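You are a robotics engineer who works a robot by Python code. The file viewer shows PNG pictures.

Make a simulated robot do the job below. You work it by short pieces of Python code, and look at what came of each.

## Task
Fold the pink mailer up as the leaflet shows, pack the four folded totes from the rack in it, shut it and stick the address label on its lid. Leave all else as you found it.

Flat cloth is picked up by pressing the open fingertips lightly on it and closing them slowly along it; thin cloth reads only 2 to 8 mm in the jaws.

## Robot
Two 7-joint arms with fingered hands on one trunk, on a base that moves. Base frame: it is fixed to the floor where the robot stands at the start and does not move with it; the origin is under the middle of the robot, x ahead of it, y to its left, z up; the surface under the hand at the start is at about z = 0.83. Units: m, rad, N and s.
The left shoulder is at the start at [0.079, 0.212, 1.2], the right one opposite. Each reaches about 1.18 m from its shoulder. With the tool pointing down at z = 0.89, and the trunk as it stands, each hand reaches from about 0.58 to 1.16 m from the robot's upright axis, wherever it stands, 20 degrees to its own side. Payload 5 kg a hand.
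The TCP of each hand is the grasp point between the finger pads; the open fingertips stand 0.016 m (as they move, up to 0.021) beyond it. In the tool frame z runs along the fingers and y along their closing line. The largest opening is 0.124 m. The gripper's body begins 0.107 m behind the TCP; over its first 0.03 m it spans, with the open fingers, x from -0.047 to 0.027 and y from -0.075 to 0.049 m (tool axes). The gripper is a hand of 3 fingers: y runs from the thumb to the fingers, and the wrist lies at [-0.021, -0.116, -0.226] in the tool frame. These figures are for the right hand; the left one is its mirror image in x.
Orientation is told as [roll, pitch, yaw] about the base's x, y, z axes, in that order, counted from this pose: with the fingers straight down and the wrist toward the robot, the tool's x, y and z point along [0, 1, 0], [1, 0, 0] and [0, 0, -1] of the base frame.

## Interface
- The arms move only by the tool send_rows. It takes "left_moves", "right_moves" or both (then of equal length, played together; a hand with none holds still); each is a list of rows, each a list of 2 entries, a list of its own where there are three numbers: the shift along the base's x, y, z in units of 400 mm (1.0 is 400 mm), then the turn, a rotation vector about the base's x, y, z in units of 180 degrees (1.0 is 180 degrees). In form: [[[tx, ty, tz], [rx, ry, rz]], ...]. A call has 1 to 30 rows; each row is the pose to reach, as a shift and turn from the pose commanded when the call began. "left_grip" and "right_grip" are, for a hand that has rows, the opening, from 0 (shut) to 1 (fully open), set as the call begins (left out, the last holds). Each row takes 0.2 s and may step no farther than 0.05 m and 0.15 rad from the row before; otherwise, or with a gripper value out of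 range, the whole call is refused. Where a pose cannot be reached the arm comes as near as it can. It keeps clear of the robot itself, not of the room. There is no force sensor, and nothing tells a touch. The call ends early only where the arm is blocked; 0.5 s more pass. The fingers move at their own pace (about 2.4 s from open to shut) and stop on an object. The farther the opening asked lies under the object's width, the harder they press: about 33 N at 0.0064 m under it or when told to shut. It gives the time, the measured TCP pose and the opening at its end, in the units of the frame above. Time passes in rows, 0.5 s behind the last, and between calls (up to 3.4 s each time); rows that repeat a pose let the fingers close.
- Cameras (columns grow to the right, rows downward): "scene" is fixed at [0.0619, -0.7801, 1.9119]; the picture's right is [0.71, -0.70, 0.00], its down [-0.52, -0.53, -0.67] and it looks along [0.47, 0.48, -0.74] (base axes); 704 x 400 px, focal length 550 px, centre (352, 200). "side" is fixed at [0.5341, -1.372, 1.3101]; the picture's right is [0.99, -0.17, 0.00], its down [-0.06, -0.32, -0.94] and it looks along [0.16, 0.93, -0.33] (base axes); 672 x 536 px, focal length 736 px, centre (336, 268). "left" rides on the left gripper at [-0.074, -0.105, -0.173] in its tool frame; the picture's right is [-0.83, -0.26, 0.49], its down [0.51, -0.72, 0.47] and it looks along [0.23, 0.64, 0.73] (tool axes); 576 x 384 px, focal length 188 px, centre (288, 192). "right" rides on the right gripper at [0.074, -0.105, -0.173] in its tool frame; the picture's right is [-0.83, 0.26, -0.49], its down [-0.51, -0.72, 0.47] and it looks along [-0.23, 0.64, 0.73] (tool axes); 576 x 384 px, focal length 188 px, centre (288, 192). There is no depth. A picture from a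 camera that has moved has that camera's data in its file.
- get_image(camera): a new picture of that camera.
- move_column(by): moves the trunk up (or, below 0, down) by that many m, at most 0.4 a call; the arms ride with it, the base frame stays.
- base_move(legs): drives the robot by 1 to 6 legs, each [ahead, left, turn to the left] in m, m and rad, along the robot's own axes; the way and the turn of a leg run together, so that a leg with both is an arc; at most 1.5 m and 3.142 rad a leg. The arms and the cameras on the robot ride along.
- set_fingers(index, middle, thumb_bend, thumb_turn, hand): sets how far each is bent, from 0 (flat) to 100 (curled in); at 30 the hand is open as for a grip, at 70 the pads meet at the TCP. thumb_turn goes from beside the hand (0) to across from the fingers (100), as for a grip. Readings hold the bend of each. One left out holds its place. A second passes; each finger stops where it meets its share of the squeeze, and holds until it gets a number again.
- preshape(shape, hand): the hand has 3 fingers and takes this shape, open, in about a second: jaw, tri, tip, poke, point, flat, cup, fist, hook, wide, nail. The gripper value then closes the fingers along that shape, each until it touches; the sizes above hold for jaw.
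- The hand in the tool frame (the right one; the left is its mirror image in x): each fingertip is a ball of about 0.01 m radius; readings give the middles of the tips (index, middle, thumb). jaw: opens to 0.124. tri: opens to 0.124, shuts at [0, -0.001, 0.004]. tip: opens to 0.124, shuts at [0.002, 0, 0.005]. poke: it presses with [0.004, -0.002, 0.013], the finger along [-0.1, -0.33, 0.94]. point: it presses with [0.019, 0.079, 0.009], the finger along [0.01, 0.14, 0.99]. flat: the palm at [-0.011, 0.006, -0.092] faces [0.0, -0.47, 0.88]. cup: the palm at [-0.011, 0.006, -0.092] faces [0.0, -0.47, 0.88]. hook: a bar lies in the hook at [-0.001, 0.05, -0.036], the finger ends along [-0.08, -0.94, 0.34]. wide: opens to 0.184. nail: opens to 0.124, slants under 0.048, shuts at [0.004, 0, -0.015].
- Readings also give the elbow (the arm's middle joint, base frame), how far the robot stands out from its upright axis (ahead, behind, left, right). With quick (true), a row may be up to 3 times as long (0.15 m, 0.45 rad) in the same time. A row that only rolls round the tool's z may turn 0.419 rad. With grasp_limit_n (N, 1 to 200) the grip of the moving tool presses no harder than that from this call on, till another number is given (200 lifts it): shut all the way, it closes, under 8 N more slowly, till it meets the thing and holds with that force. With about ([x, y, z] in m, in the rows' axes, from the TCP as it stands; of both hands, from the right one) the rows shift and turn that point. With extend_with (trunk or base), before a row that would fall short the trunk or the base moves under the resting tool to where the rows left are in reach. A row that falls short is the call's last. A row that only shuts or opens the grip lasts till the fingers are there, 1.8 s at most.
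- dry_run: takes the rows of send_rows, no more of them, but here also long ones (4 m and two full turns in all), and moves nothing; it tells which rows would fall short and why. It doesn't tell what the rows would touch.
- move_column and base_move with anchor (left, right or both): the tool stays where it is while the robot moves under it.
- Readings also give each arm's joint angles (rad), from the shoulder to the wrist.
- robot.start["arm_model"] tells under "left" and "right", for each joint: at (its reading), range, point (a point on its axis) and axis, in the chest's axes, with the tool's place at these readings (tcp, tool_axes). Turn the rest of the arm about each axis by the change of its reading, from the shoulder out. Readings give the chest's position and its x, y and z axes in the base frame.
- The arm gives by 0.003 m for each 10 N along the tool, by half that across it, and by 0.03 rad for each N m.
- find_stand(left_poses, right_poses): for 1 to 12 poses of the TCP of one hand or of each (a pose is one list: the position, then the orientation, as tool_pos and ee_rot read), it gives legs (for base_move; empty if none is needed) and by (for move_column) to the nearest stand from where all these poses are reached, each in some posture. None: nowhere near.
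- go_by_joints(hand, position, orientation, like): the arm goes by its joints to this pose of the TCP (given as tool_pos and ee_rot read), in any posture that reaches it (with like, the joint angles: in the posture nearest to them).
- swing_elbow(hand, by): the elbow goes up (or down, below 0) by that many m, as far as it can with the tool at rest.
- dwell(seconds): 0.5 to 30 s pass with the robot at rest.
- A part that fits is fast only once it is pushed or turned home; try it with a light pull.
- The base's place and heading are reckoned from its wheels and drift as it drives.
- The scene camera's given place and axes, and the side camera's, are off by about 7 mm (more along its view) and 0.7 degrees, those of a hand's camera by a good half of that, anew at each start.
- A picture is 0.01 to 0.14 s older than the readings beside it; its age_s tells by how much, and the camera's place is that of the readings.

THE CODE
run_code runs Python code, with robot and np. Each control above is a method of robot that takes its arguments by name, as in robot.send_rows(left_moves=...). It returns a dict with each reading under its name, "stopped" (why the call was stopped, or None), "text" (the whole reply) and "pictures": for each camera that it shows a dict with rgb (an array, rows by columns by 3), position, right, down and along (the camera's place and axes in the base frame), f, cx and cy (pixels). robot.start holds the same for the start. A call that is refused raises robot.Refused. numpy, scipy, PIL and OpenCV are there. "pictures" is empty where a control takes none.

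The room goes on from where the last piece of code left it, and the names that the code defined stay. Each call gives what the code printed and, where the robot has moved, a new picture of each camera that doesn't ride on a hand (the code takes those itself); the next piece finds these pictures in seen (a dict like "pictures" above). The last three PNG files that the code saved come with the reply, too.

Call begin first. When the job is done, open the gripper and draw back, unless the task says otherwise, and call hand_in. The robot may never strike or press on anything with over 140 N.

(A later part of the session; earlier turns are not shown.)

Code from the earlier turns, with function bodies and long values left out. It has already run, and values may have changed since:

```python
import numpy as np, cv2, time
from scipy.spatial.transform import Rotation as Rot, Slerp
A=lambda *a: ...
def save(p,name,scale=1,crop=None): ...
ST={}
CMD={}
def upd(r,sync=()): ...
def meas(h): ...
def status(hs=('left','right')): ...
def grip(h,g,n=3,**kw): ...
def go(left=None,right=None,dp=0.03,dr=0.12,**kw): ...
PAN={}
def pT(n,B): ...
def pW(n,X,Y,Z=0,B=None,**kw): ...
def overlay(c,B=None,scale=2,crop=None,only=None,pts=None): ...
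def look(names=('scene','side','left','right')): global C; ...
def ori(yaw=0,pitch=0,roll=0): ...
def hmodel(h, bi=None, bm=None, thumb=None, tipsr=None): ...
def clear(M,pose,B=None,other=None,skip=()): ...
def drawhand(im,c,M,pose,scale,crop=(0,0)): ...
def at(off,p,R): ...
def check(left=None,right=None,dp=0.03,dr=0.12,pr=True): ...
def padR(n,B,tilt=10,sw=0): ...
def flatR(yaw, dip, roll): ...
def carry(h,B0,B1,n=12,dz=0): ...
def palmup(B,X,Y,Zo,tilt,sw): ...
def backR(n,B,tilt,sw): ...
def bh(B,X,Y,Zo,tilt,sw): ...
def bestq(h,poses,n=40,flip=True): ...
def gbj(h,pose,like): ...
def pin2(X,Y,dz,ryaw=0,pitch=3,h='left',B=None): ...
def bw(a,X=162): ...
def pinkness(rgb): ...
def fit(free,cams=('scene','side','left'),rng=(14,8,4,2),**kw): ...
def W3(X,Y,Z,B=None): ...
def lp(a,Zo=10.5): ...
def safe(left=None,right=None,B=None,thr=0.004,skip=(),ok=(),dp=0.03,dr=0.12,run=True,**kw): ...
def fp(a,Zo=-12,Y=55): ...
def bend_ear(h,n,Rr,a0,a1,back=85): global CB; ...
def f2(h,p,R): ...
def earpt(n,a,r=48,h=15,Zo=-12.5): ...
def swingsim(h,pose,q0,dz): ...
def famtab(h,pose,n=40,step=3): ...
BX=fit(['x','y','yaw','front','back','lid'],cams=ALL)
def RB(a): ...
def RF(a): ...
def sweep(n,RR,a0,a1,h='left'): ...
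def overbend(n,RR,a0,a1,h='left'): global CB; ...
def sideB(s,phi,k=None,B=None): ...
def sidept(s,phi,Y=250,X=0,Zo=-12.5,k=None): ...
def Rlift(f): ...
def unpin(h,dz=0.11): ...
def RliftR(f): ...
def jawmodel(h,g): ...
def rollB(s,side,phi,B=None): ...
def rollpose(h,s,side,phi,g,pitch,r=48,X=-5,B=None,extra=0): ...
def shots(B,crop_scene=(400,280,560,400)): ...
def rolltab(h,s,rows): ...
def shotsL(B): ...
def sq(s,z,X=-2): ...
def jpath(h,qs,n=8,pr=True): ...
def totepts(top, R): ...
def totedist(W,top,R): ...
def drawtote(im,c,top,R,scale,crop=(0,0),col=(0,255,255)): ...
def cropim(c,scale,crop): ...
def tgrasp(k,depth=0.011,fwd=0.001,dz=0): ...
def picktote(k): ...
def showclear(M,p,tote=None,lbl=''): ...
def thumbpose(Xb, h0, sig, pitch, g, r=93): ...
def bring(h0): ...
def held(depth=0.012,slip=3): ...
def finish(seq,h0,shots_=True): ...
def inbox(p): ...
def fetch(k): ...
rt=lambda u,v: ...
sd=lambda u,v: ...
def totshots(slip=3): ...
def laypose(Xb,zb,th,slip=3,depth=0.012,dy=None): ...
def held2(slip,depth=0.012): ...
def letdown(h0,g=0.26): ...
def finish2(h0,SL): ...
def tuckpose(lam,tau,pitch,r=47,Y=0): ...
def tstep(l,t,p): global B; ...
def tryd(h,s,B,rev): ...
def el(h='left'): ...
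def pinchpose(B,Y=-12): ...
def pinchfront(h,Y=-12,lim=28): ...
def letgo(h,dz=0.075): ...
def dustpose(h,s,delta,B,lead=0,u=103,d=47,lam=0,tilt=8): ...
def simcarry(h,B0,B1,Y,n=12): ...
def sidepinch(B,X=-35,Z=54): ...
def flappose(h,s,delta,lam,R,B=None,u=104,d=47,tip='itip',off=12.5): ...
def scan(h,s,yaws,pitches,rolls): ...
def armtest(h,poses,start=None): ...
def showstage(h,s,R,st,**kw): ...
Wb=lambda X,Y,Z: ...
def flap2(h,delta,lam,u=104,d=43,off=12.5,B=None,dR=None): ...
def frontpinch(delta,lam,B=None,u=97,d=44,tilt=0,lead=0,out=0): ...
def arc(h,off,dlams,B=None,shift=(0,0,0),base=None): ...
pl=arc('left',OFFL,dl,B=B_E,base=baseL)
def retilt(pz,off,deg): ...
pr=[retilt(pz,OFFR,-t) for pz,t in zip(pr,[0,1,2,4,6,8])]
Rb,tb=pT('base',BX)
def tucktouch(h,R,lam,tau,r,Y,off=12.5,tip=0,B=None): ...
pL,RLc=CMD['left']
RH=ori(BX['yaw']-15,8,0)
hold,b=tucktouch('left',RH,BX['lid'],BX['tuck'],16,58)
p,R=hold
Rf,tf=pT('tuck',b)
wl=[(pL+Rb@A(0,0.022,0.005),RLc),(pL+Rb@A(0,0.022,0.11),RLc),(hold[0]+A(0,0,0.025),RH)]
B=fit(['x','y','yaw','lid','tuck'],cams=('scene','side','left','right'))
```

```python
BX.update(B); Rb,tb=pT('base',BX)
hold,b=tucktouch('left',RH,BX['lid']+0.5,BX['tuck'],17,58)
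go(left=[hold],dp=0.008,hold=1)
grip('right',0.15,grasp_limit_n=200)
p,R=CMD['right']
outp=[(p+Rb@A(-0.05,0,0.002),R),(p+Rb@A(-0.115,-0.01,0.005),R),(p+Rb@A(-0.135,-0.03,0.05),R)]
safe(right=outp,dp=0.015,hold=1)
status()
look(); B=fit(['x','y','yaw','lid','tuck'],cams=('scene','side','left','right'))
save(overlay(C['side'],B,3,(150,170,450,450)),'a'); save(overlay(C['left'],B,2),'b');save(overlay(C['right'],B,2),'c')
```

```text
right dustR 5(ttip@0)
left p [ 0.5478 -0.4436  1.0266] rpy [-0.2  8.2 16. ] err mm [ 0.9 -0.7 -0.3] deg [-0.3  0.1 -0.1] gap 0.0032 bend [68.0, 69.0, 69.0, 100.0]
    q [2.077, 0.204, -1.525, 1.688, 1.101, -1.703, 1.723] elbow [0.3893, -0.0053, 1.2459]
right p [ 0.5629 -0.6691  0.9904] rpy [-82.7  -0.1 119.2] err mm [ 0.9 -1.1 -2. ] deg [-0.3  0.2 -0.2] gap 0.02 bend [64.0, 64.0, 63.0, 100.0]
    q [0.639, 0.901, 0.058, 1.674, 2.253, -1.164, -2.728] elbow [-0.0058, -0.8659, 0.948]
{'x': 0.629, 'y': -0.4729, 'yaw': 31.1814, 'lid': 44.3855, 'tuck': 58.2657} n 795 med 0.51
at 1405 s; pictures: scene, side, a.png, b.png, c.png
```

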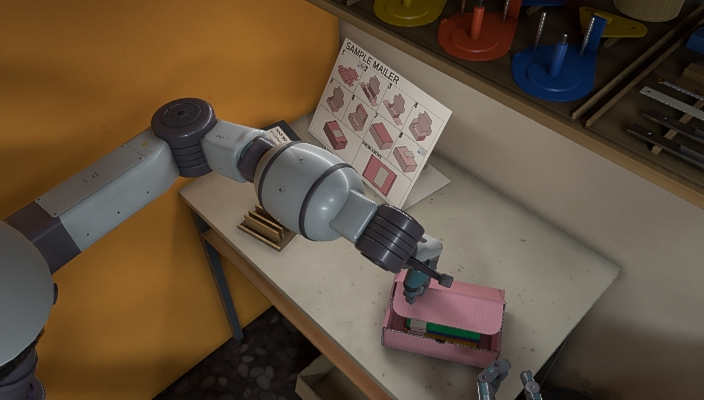

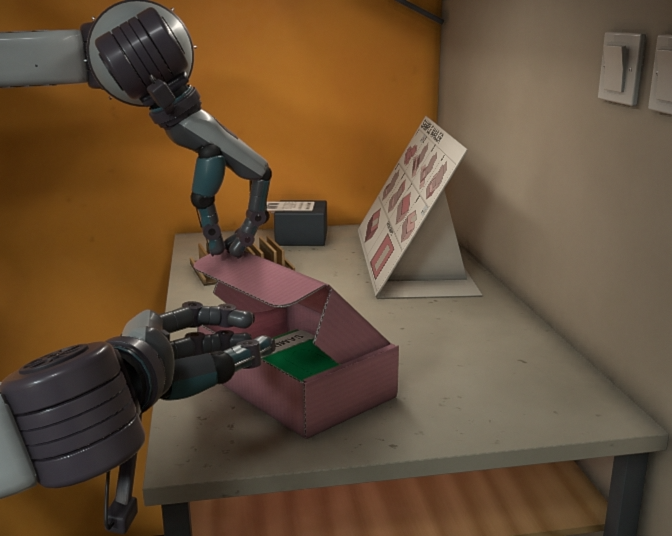

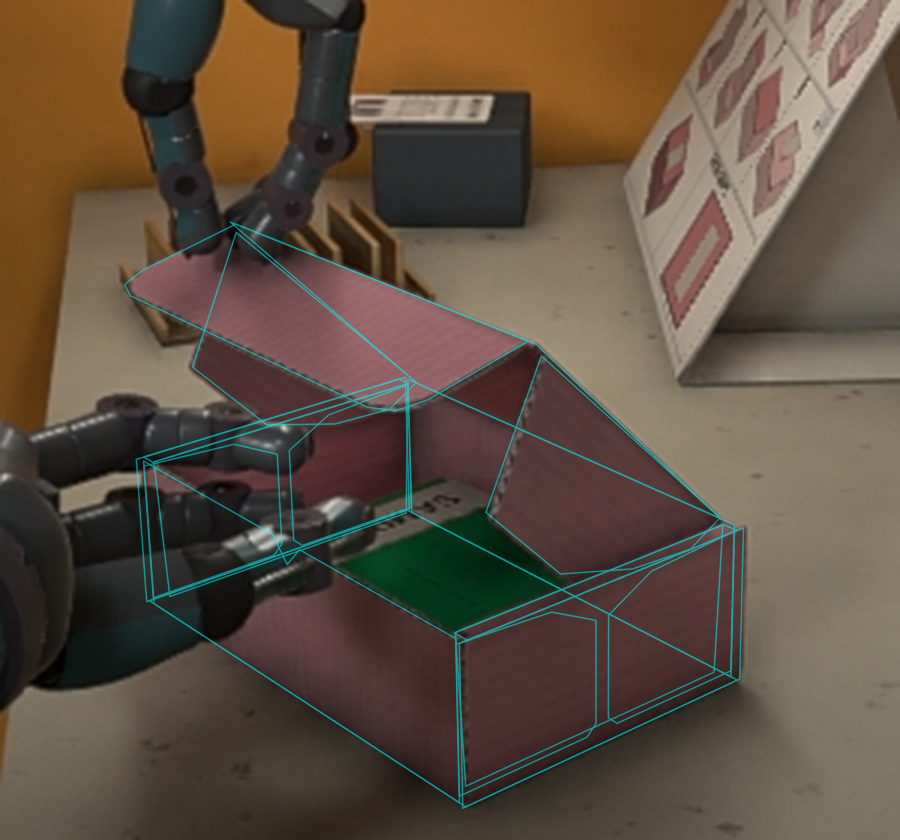

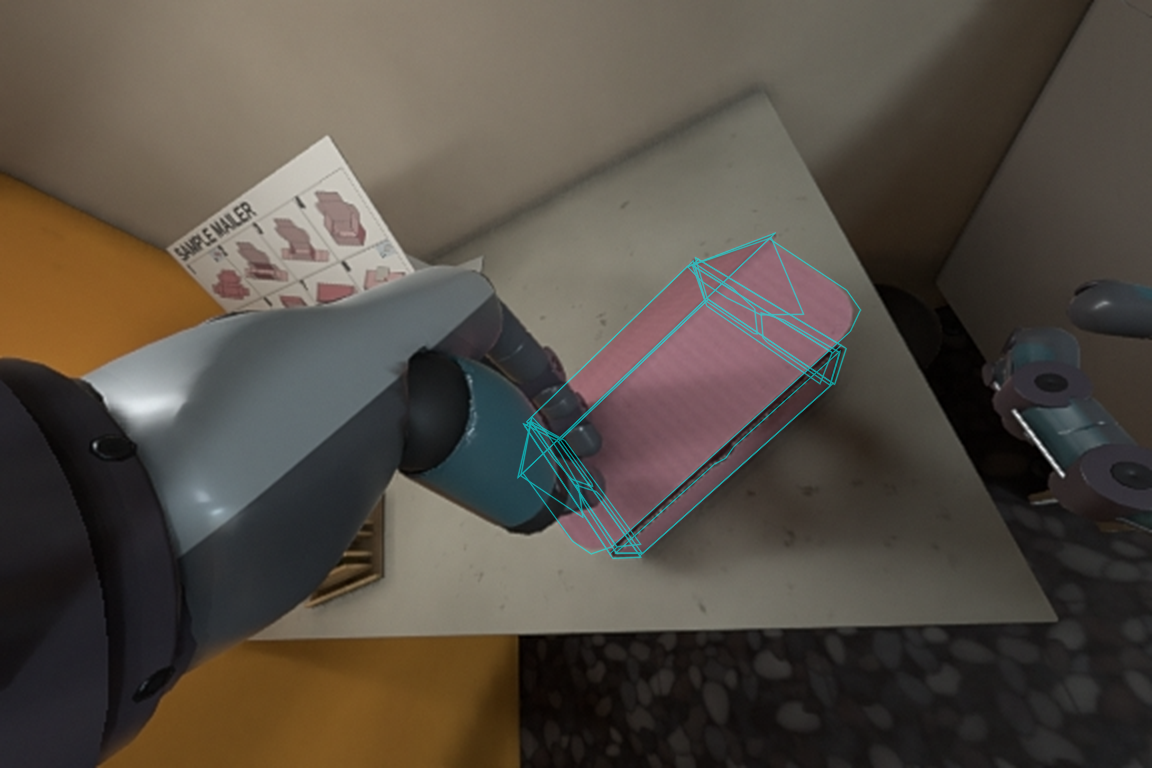

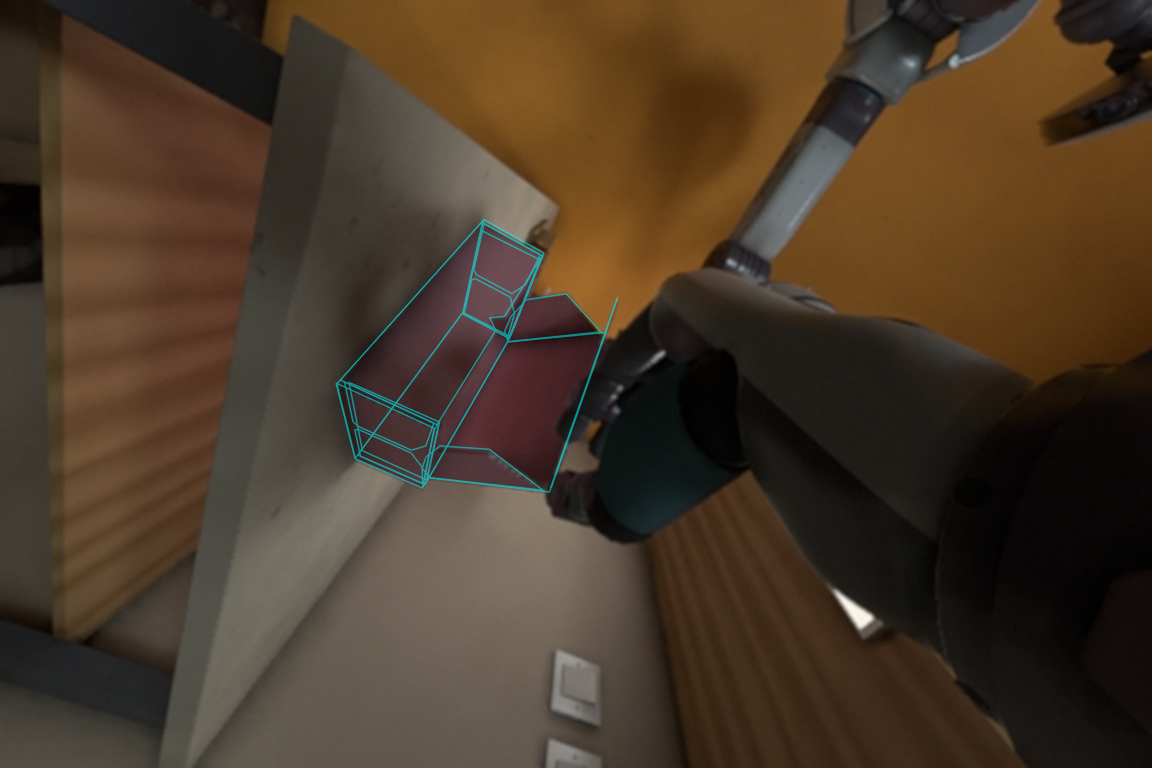

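```python
BX.update(B)
pp=[tucktouch('left',RH,la,60,17,58)[0] for la in (48,52,57)]
go(left=pp,dp=0.006,hold=2)
look(); B=fit(['x','y','yaw','lid','tuck'],cams=('scene','side','left','right'),lid=56)
r=robot.dwell(seconds=8); upd(r)
pp2=[tucktouch('left',RH,la,60,17,58)[0] for la in (50,44)]
go(left=pp2,dp=0.006,hold=3)
look(); B=fit(['x','y','yaw','lid','tuck'],cams=('scene','side','left','right'),lid=48)
save(overlay(C['side'],B,3,(150,170,450,450)),'a'); save(overlay(C['left'],B,2),'b')
```

```text
{'x': 0.6286, 'y': -0.4728, 'yaw': 30.8939, 'lid': 56.6613, 'tuck': 57.989} n 818 med 0.5
{'x': 0.63, 'y': -0.4719, 'yaw': 30.5949, 'lid': 53.0638, 'tuck': 56.5709} n 731 med 0.5
at 1418 s; pictures: scene, side, a.png, b.png
```

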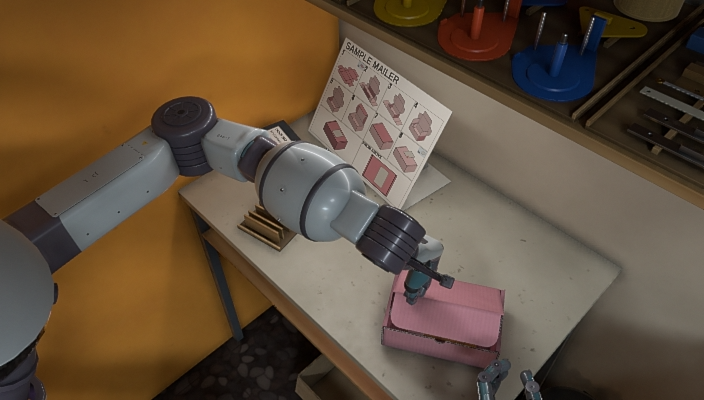

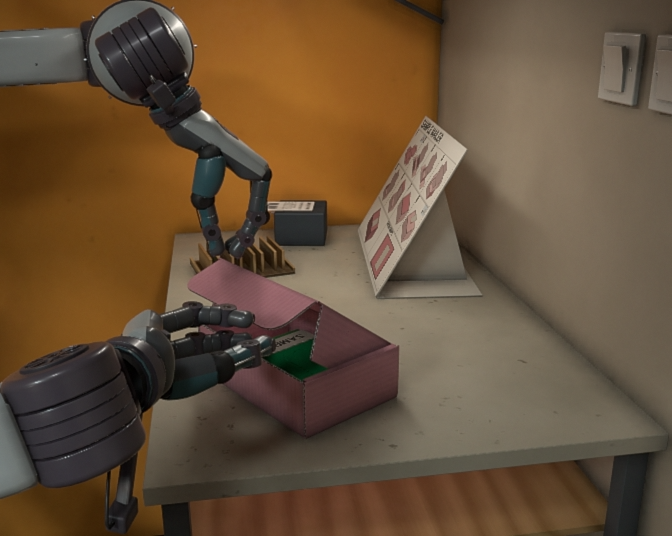

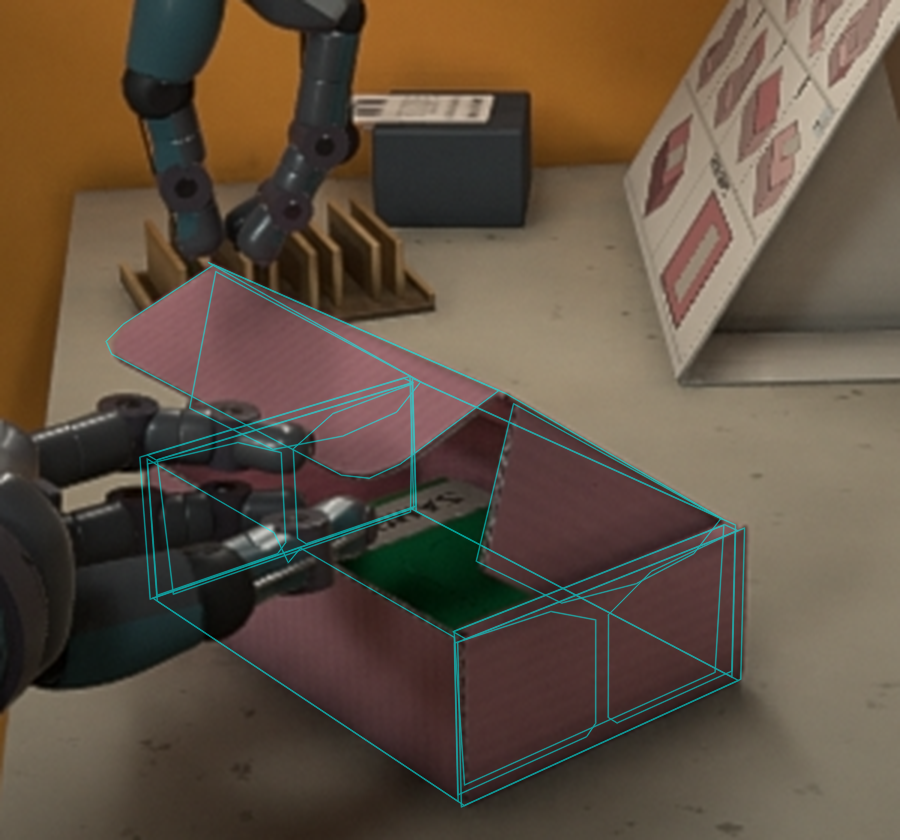

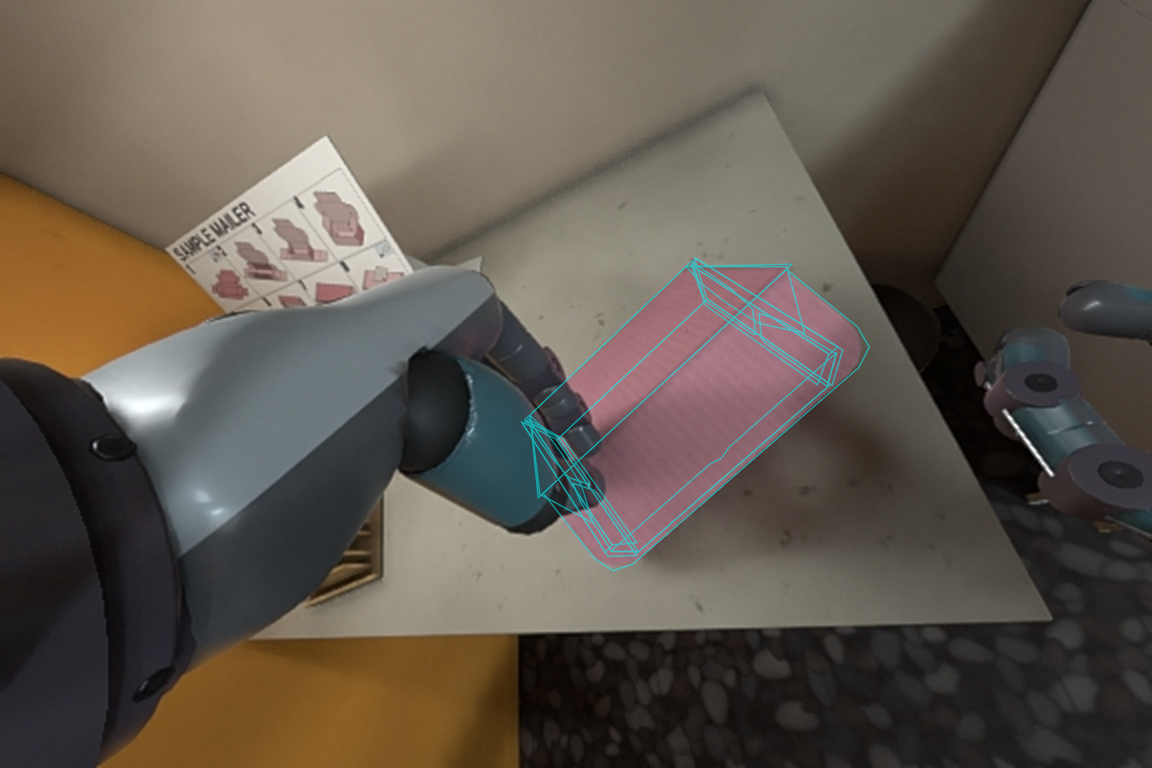

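```python
BX.update(B); BX.update(dustR=90,dustL=90); Rb,tb=pT('base',BX)
print(PAN['front'][3].round(4).tolist())
MLo,tyL=jawmodel('left',0.55)
def backstop(ry,ro,pi=0,Y=-5,Z=60,gap=0.0,B=None):
    B=B or BX; Rb,tb=pT('base',B); R=ori(B['yaw']+ry,pi,ro); Pm,lm=MLo
    sel=[i for i,l in enumerate(lm) if l in('itip','ttip','i3','t3','mtip')]
    loc=(Rb.T@(R@Pm[sel,:3].T)).T; xs=loc[:,0]-Pm[sel,3]
    p=Rb@A(0.079+gap-xs.min(),Y/1000,Z/1000+0.004)+tb
    return (p,R),dict(zip([str(lm[i]) for i in sel],((xs-xs.min())*1000).round(1)))
for ry,ro in ((-95,15),(-95,-15),(-97,20),(-97,-20)):
    pz,xs=backstop(ry,ro); print(ry,ro,inbox(pz[0]).round(),inbox(pz[0]+pz[1]@A(0.021,-0.116,-0.226)).round(),xs,{k:(round(v[0]*1000),str(v[1])) for k,v in clear(MLo,pz,BX).items() if v[0]<0.02})
```

```text
[[-0.0765, -0.115, 0.0], [-0.0765, 0.115, 0.0], [-0.1495, 0.115, 0.0], [-0.1495, 0.01, 0.0], [-0.139, 0.0, 0.0], [-0.1495, -0.01, 0.0], [-0.1495, -0.115, 0.0]]
-95 15 [103.  -5.  64.] [ 75. 114. 288.] {'i3': np.float64(0.0), 'itip': np.float64(3.2), 'mtip': np.float64(25.9), 't3': np.float64(14.4), 'ttip': np.float64(17.7)} {'back': (-4, 'i2'), 'lid': (-4, 'i2')}
-95 -15 [102.  -5.  64.] [191. 104. 277.] {'i3': np.float64(1.8), 'itip': np.float64(0.0), 'mtip': np.float64(22.5), 't3': np.float64(18.4), 'ttip': np.float64(15.3)} {'back': (1, 'itip'), 'lid': (3, 'i3')}
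-97 20 [105.  -5.  64.] [ 62. 117. 284.] {'i3': np.float64(0.0), 'itip': np.float64(4.2), 'mtip': np.float64(26.2), 't3': np.float64(17.0), 'ttip': np.float64(21.3)} {'back': (-5, 'i2'), 'lid': (-5, 'i2')}
-97 -20 [104.  -5.  64.] [214.  98. 269.] {'i3': np.float64(2.4), 'itip': np.float64(0.0), 'mtip': np.float64(21.8), 't3': np.float64(22.3), 'ttip': np.float64(18.2)} {'back': (1, 'itip'), 'lid': (4, 'i3')}
at 1418 s; pictures: none, as the robot has not moved
```

```python
for ry,ro in ((-83,-15),(-84,-18),(-85,-12)):
    pz,xs=backstop(ry,ro); print(ry,ro,inbox(pz[0]).round(),xs,{k:(round(v[0]*1000),str(v[1])) for k,v in clear(MLo,pz,BX).items() if v[0]<0.02})
bs,_=backstop(-83.5,-16,gap=0.001)
wl=[(CMD['left'][0]+A(0,0,0.02),CMD['left'][1]),(Wb(60,30,200),ori(-30,0,-8)),(bs[0]+Rb@A(0.02,0,0.10),bs[1]),(bs[0]+Rb@A(0.015,0,0),bs[1])]
print(armtest('left',wl+[bs]))
GR=0.45; MRo,tyR=jawmodel('right',GR); TH_=A(0,-tyR-0.001,0.003); FI_=A(0.0085,tyR,0.0046)
from scipy.optimize import brentq
YT=-25
def thumbc(lam,tau,r,B=None,off=13.5): return pW('tuck',299+r,YT,-off,dict(B or BX,lid=lam,tuck=tau))
def cornerpose(c,lam,gap,B=None):
    B=B or BX; b=dict(B,lid=lam); Rl,tl=pT('lid',b)
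    def f(pi):
        R=ori(B['yaw'],pi,0); p=c-R@TH_; return -(Rl.T@(p+R@FI_-tl))[2]*1000-(12.5+gap)
    pi=brentq(f,-70,25); R=ori(B['yaw'],pi,0); return (c-R@TH_,R),pi
SEQ=[(53,57,43,8),(54.5,70,42,6),(56,85,40,5),(57,98,38,5),(58,108,37,4),(63,108,36,0),(67,104,35,0),(71,100,33,0),(75,96,31,0)]
poses=[]
for la,ta,r_,g in SEQ:
    c=thumbc(la,ta,r_); pz,pi=cornerpose(c,la,g); poses.append(pz); b=dict(BX,lid=la,tuck=ta)
    print((la,ta),'thumb',inbox(c).round(1)[[0,2]],'pitch',round(pi),'tip',inbox(pW('tuck',366.5,0,-2.5,b)).round(1)[[0,2]],{k:(round(v[0]*1000),str(v[1])) for k,v in clear(MRo,pz,b,(MLo,bs)).items() if v[0]<0.012 or k=='other'})
```

```text
-83 -15 [96. -5. 64.] {'i3': np.float64(6.1), 'itip': np.float64(3.2), 'mtip': np.float64(25.6), 't3': np.float64(3.3), 'ttip': np.float64(0.0)} {'back': (1, 'ttip'), 'lid': (4, 't3')}
-84 -18 [96. -5. 64.] {'i3': np.float64(5.0), 'itip': np.float64(1.7), 'mtip': np.float64(23.8), 't3': np.float64(3.9), 'ttip': np.float64(0.0)} {'back': (0, 'ttip'), 'lid': (5, 't3')}
-85 -12 [94. -5. 64.] {'i3': np.float64(2.3), 'itip': np.float64(0.1), 'mtip': np.float64(22.9), 't3': np.float64(2.7), 'ttip': np.float64(0.0)} {'back': (1, 'ttip'), 'lid': (4, 'i3')}
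err 0.000 margin 0.29 elbow ymax 0.071 ymin -0.01 z 1.12..1.26 wrist [ 0.71 -0.28  1.11]
(53, 57) thumb [-87.5 161.1] pitch -4 tip [-106.8  142.4] {'lid': (8, 'mtip'), 'tuck': (1, 'ttip'), 'other': (82, 'm1')}
(54.5, 70) thumb [-87.1 147.4] pitch -10 tip [-101.8  123.9] {'lid': (6, 'mtip'), 'tuck': (1, 'ttip'), 'other': (85, 'm2')}
(56, 85) thumb [-82.7 134.2] pitch -15 tip [-91.4 105.9] {'lid': (5, 'mtip'), 'tuck': (1, 'ttip'), 'other': (83, 'm2')}
(57, 98) thumb [-76.8 125.9] pitch -16 tip [-79.3  94.5] {'lid': (5, 'mtip'), 'tuck': (1, 'ttip'), 'other': (78, 'm2')}
(58, 108) thumb [-71.9 119.8] pitch -16 tip [-68.6  87.6] {'lid': (4, 'mtip'), 'tuck': (0, 'ttip'), 'other': (73, 'm2')}
(63, 108) thumb [-75.2 107.7] pitch -16 tip [-69.3  74.9] {'lid': (0, 'mtip'), 'tuck': (1, 'ttip'), 'other': (75, 'm2')}
(67, 104) thumb [-79.5  99.3] pitch -19 tip [-73.7  65.4] {'lid': (0, 'mtip'), 'tuck': (0, 'ttip'), 'other': (80, 'm2')}
(71, 100) thumb [-82.9  91.5] pitch -20 tip [-77.4  55.7] {'front': (7, 'ttip'), 'lid': (0, 'mtip'), 'tuck': (0, 'ttip'), 'other': (84, 'm2')}
(75, 96) thumb [-85.6  83.6] pitch -22 tip [-80.5  45.8] {'front': (1, 'ttip'), 'lid': (0, 'mtip'), 'tuck': (0, 'ttip'), 'other': (88, 'm2')}
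at 1418 s; pictures: none, as the robot has not moved
```

```python
bs,xs=backstop(-84.7,-15,gap=0.001); print(xs)
safe(left=[(CMD['left'][0]+A(0,0,0.02),CMD['left'][1])],dp=0.02)
grip('left',0.55,grasp_limit_n=200)
wl=[(Wb(60,30,200),ori(-30,0,-8)),(bs[0]+Rb@A(0.02,0,0.10),bs[1]),(bs[0]+Rb@A(0.015,0,0),bs[1])]
safe(left=wl,dp=0.025,dr=0.1,hold=1)
preT=(poses[0][0]+A(0,0,0.025),poses[0][1])
p,R=CMD['right']
mid=Rot.from_rotvec(0.5*Rot.from_matrix(preT[1]@R.T).as_rotvec()).as_matrix()@R
wr=[(Wb(-170,-150,215),R),(Wb(-150,-130,240),mid),(Wb(-100,-70,230),preT[1]),preT]
check(right=wr)
```

```text
{'i3': np.float64(3.3), 'itip': np.float64(0.6), 'mtip': np.float64(23.1), 't3': np.float64(3.3), 'ttip': np.float64(0.0)}
left all clear
left all clear
right maxerr 0.0001 qend [ 1.43  0.93 -0.73  1.9   1.15 -1.27  0.22] margin [1.54 1.19 1.83 0.51 0.57 0.73 0.3 ] 
   elbow min [-0.03 -0.96  0.96] max [ 0.18 -0.86  1.15] wrist end [ 0.5  -0.6   1.24] rack 0.525 table 0.227 shelf 0.110
   counter 0.103
at 1425 s; pictures: scene, side
```

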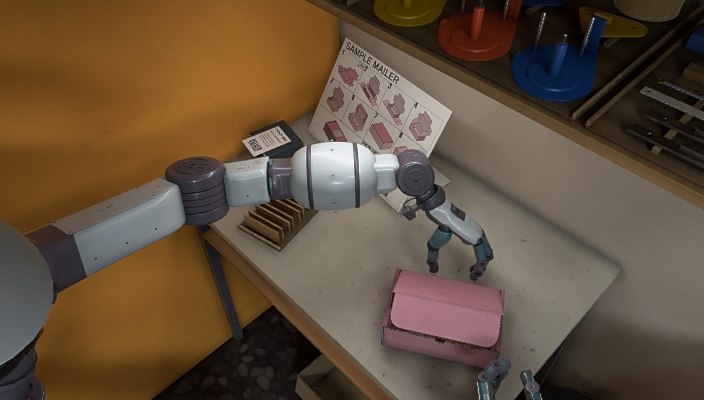

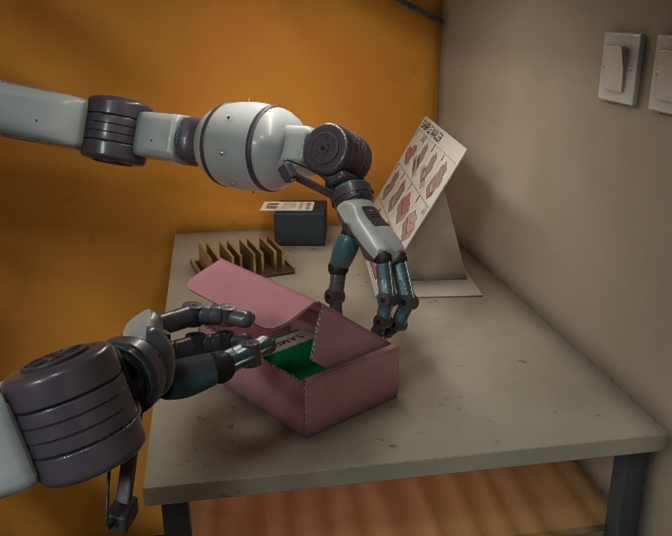

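```python
safe(right=wr[:3],dp=0.025,dr=0.1)
grip('right',GR,grasp_limit_n=200)
safe(right=wr[3:],dp=0.02,hold=1)
look(); B=fit(['x','y','yaw','lid','tuck'],cams=('scene','side','left','right')); BX.update(B); Rb,tb=pT('base',BX)
bs,xs=backstop(-84.7,-15,gap=0.0)
go(left=[bs],dp=0.004,hold=2)
status(); print(ST['left_fingertips'],ST['right_fingertips'])
look(); B=fit(['x','y','yaw','lid','tuck'],cams=('scene','side','left','right'))
save(overlay(C['side'],B,3,(150,170,450,450)),'a'); save(overlay(C['left'],B,2),'b'); save(overlay(C['right'],B,2),'c')
```

```text
right all clear
right all clear
{'x': 0.6314, 'y': -0.47, 'yaw': 30.6498, 'lid': 53.4403, 'tuck': 52.9767} n 705 med 0.59
left p [ 0.7157 -0.4282  0.8961] rpy [-15.1  -0.1 -54. ] err mm [ 0.1 -2.3  0.1] deg [-0.2  0.   0. ] gap 0.065 bend [48.0, 48.0, 49.0, 100.0]
    q [1.782, 0.218, -1.333, 1.028, 1.628, -0.986, -0.188] elbow [0.3752, 0.0003, 1.1143]
right p [ 0.6016 -0.5201  1.0238] rpy [ 0.2 -4.  31.1] err mm [ 1.2 -1.7 -0.2] deg [-0.   0.4  0.5] gap 0.0525 bend [52.0, 52.0, 53.0, 100.0]
    q [1.429, 0.923, -0.726, 1.888, 1.162, -1.276, 0.204] elbow [0.1769, -0.8624, 1.0791]
[[-0.0078, 0.0432, 0.0049], [0.0152, 0.044, 0.0055], [-0.0003, -0.0447, 0.0038]] [[0.0076, 0.0376, 0.0045], [-0.0164, 0.0374, 0.0054], [0.0001, -0.0391, 0.0036]]
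{'x': 0.63, 'y': -0.4711, 'yaw': 30.8871, 'lid': 53.2145, 'tuck': 55.2807} n 612 med 0.39
at 1434 s; pictures: scene, side, a.png, b.png, c.png
```

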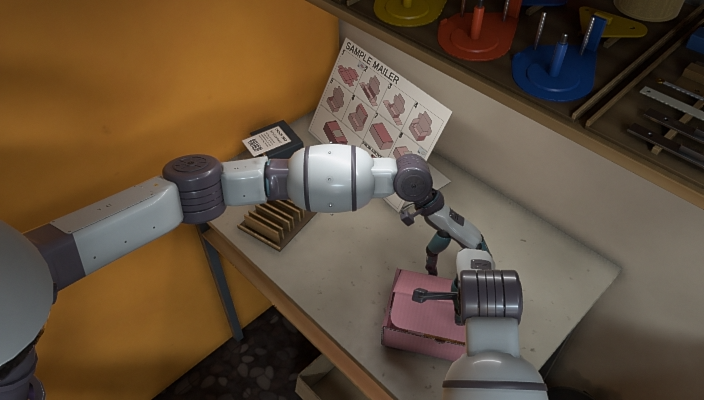

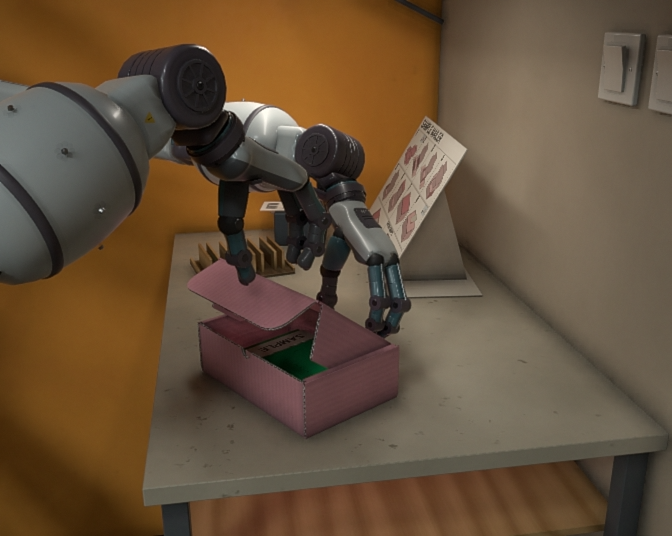

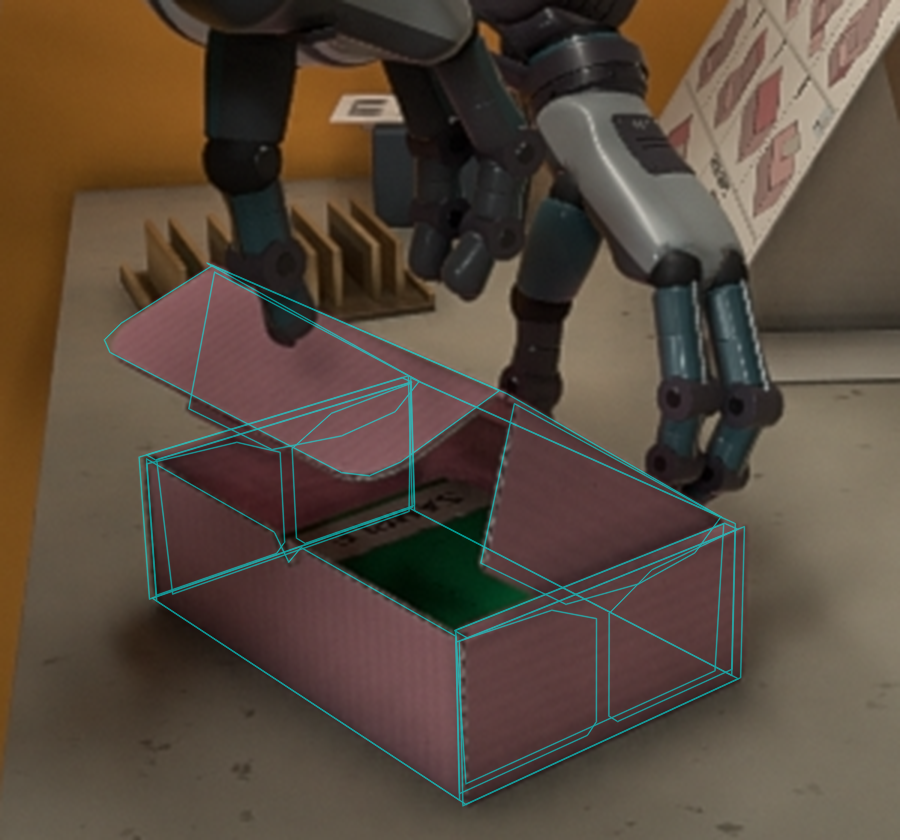

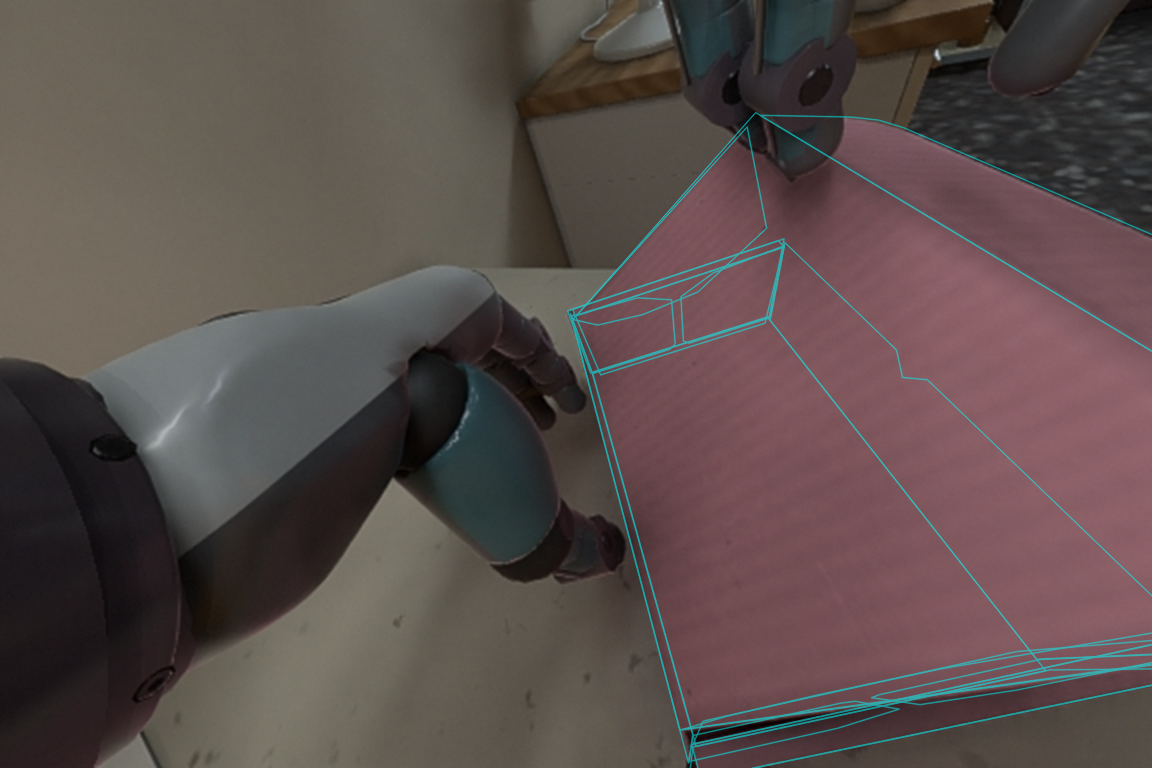

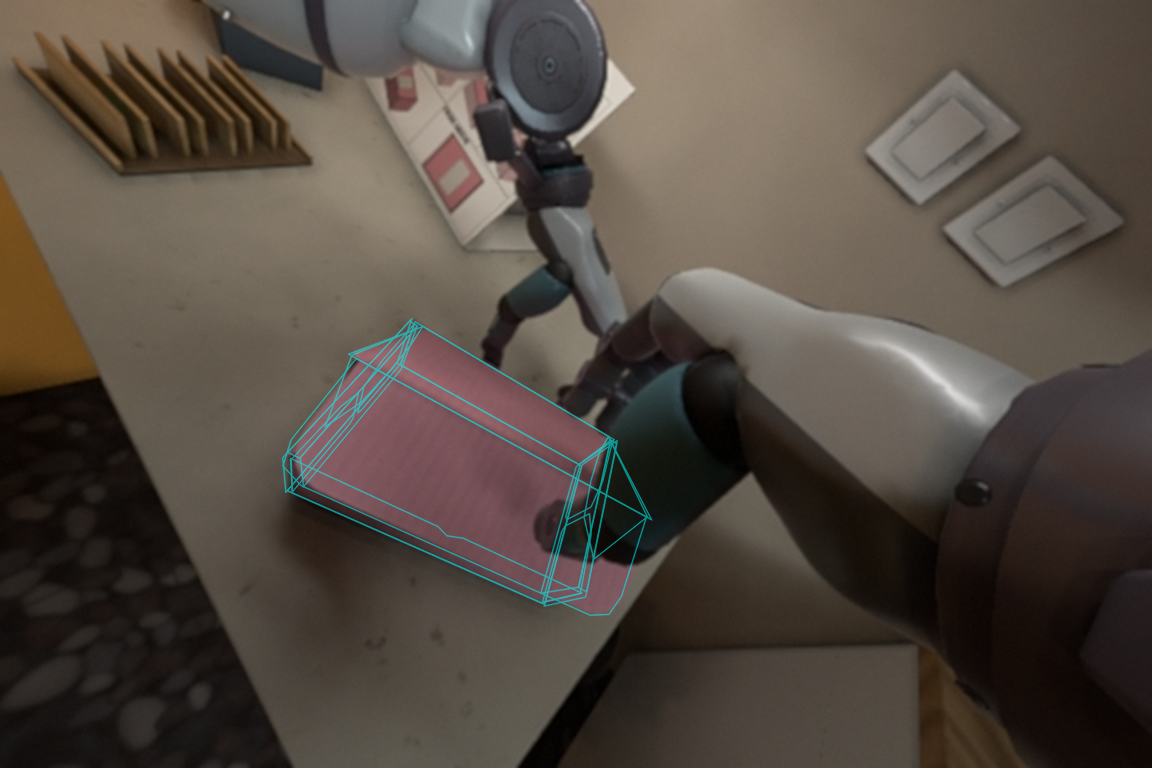

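```python
BX.update(B); Rb,tb=pT('base',BX)
bs,xs=backstop(-84.7,-15,gap=-0.001)
go(left=[bs],dp=0.004,hold=1)
def stage(la,ta,r_,g,B=None,dx=0,dz=0):
    B=B or BX; c=thumbc(la,ta,r_,B)+pT('base',B)[0]@A(dx,0,dz)/1000; return cornerpose(c,la,g,B)[0]
S1=[(53,55,43,9),(53.5,62,43,8),(54,70,42,7),(54.5,78,41,7),(55,85,40,7)]
go(right=[stage(*s) for s in S1],dp=0.005,dr=0.05,hold=1)
status()
look(); B=fit(['x','y','yaw','lid','tuck'],cams=('scene','side','left','right'),lid=56,tuck=82)
print(inbox(A(B['x'],B['y'],0.832)))
save(overlay(C['side'],B,3,(150,170,450,450)),'a'); save(overlay(C['left'],B,2),'b'); save(overlay(C['right'],B,2),'c')
```

```text
left p [ 0.7133 -0.4277  0.8962] rpy [-15.3  -0.1 -54.1] err mm [ 0.2 -0.5  0.2] deg [-0.3  0.2 -0.3] gap 0.0656 bend [48.0, 48.0, 49.0, 100.0]
    q [1.782, 0.22, -1.333, 1.035, 1.627, -0.986, -0.182] elbow [0.3733, -0.001, 1.1142]
right p [ 0.6035 -0.5169  0.9828] rpy [  0.  -15.4  31. ] err mm [-0.5 -1.1  0.4] deg [-0.2  0.3  0.1] gap 0.0566 bend [52.0, 52.0, 50.0, 100.0]
    q [1.239, 0.983, -0.668, 1.957, 1.066, -0.979, 0.206] elbow [0.1277, -0.8789, 1.0449]
{'x': 0.6309, 'y': -0.4701, 'yaw': 30.9235, 'lid': 55.8018, 'tuck': 76.6111} n 638 med 0.43
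[1.3 0.4 0. ]
at 1438 s; pictures: scene, side, a.png, b.png, c.png
```

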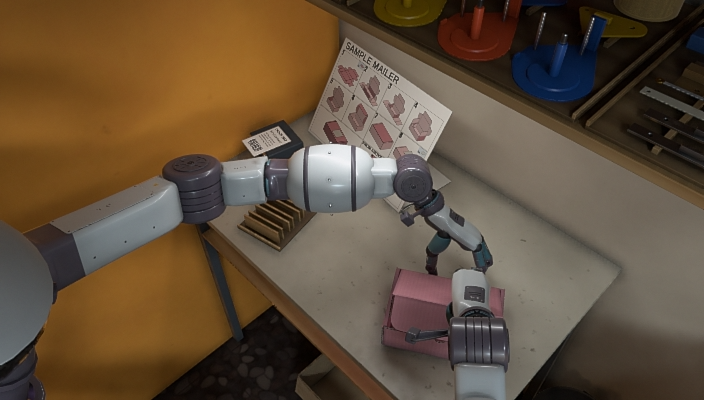

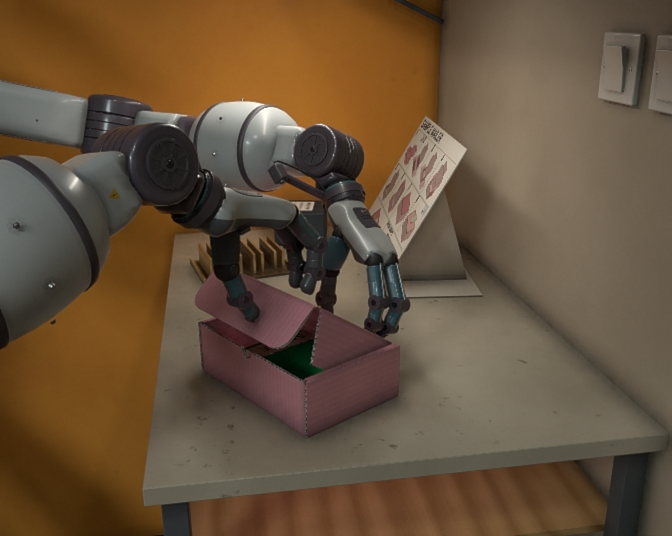

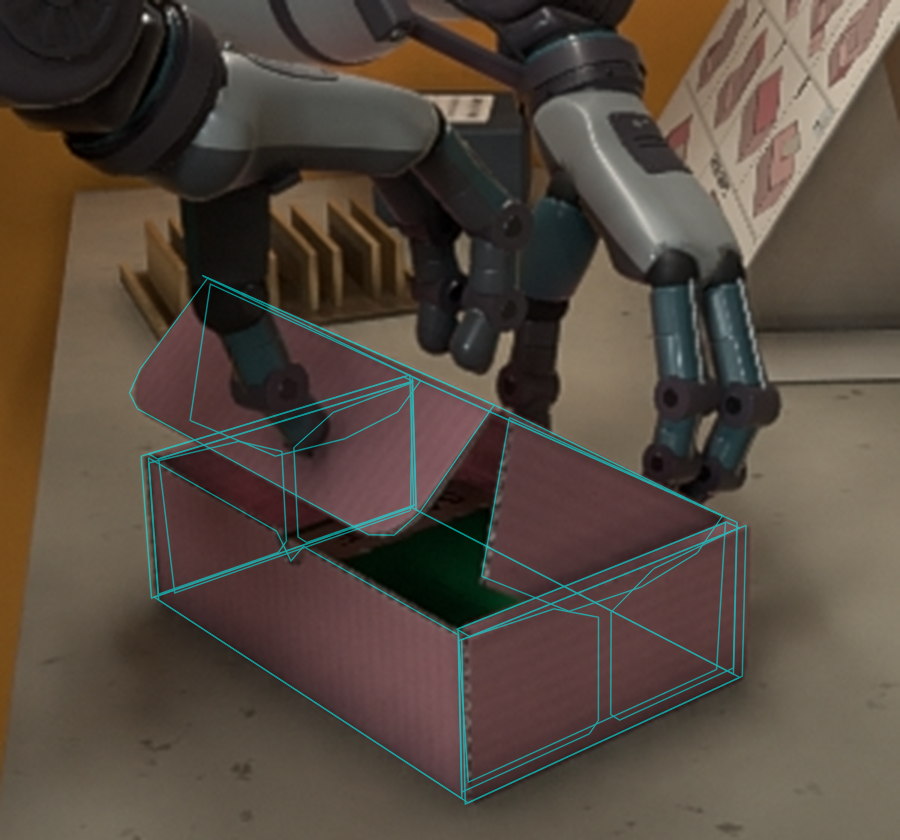

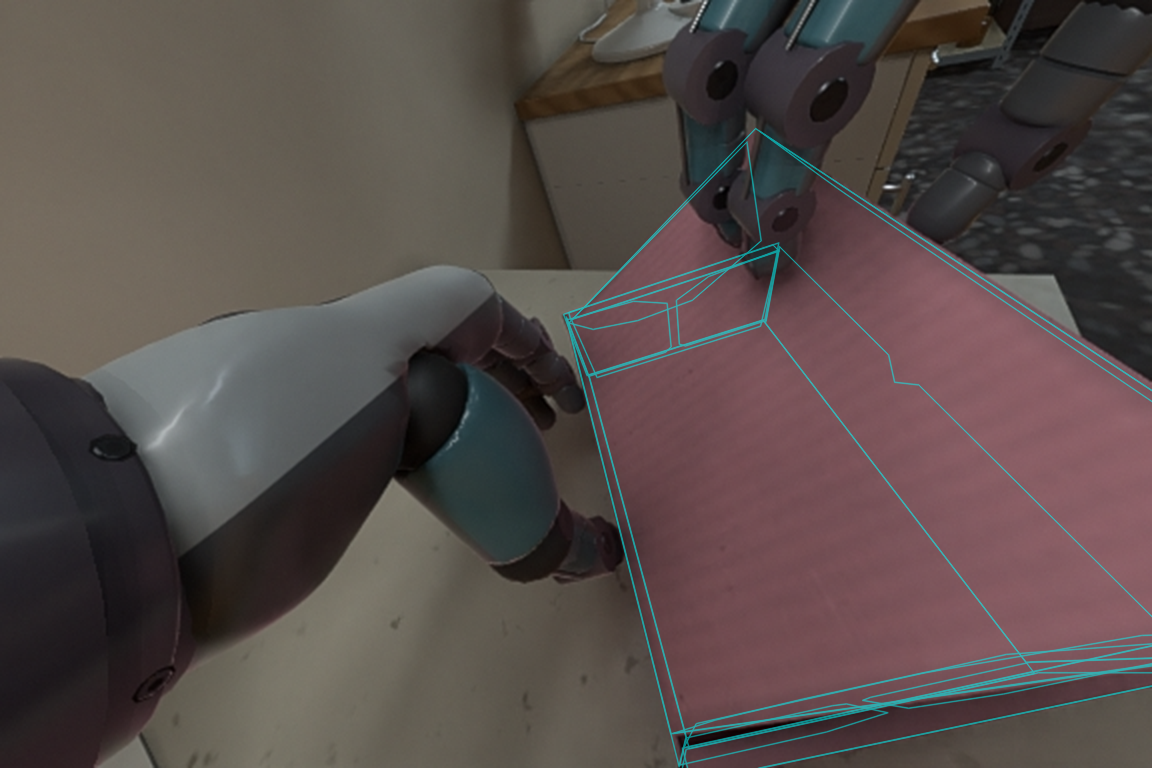

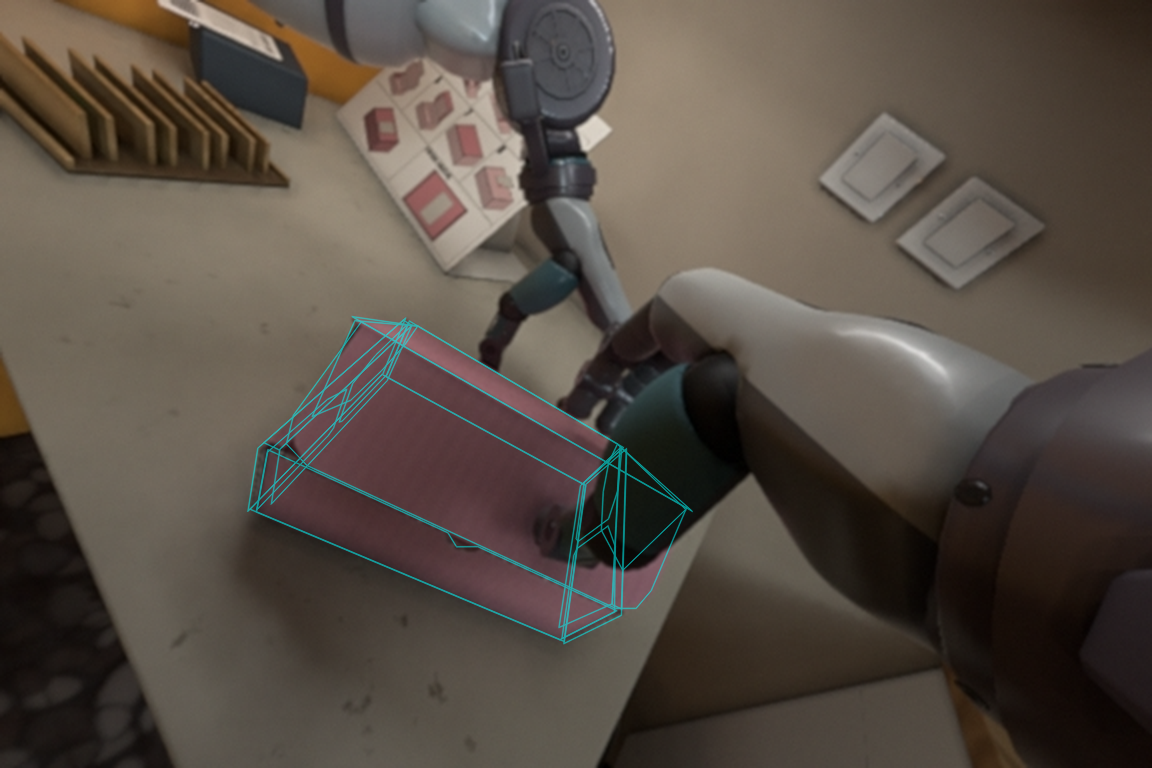

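```python
S2=[((55.5,90,39.5,7),3,-0.5),((56,96,38.5,7),5,-1),((56.5,102,38,7),6.5,-1),((57,107,37,7),7.5,-1)]
go(right=[stage(*s,dx=dx,dz=dz) for s,dx,dz in S2],dp=0.004,dr=0.05,hold=1)
status(); print(ST['left_fingertips'],ST['right_fingertips'])
look(); B=fit(['x','y','yaw','lid','tuck'],cams=('scene','side','left','right'),lid=57.5,tuck=103)
print(inbox(A(B['x'],B['y'],0.832)),'tip',(pT('base',B)[0].T@(pW('tuck',366.5,0,-2.5,B)-pT('base',B)[1])*1000).round(1))
save(overlay(C['side'],B,4,(170,240,420,450)),'a'); save(C['side'],'b',6,(230,280,350,420)); save(overlay(C['right'],B,2),'c')
```

```text
left p [ 0.714  -0.4282  0.896 ] rpy [-15.2  -0.1 -54.1] err mm [ 0.9 -1.   0. ] deg [-0.2  0.1 -0.3] gap 0.0685 bend [48.0, 48.0, 48.0, 100.0]
    q [1.782, 0.22, -1.333, 1.031, 1.627, -0.988, -0.183] elbow [0.3733, -0.001, 1.1142]
right p [ 0.6191 -0.5071  0.9678] rpy [  0.1 -14.4  31.2] err mm [-0.1 -0.4  1.2] deg [-0.2  0.5  0.3] gap 0.0549 bend [52.0, 52.0, 51.0, 100.0]
    q [1.255, 0.937, -0.691, 1.909, 1.049, -0.991, 0.19] elbow [0.1443, -0.8674, 1.0364]
[[-0.007, 0.0439, 0.0035], [0.0152, 0.044, 0.0055], [-0.0003, -0.0447, 0.0038]] [[0.0076, 0.0376, 0.0045], [-0.0164, 0.0374, 0.0054], [0.0004, -0.0392, 0.0031]]
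{'x': 0.6316, 'y': -0.4691, 'yaw': 30.8611, 'lid': 55.9968, 'tuck': 105.3748} n 633 med 0.44
[2.4 0.9 0. ] tip [-71.   -0.   93.7]
at 1440 s; pictures: scene, side, a.png, b.png, c.png
```

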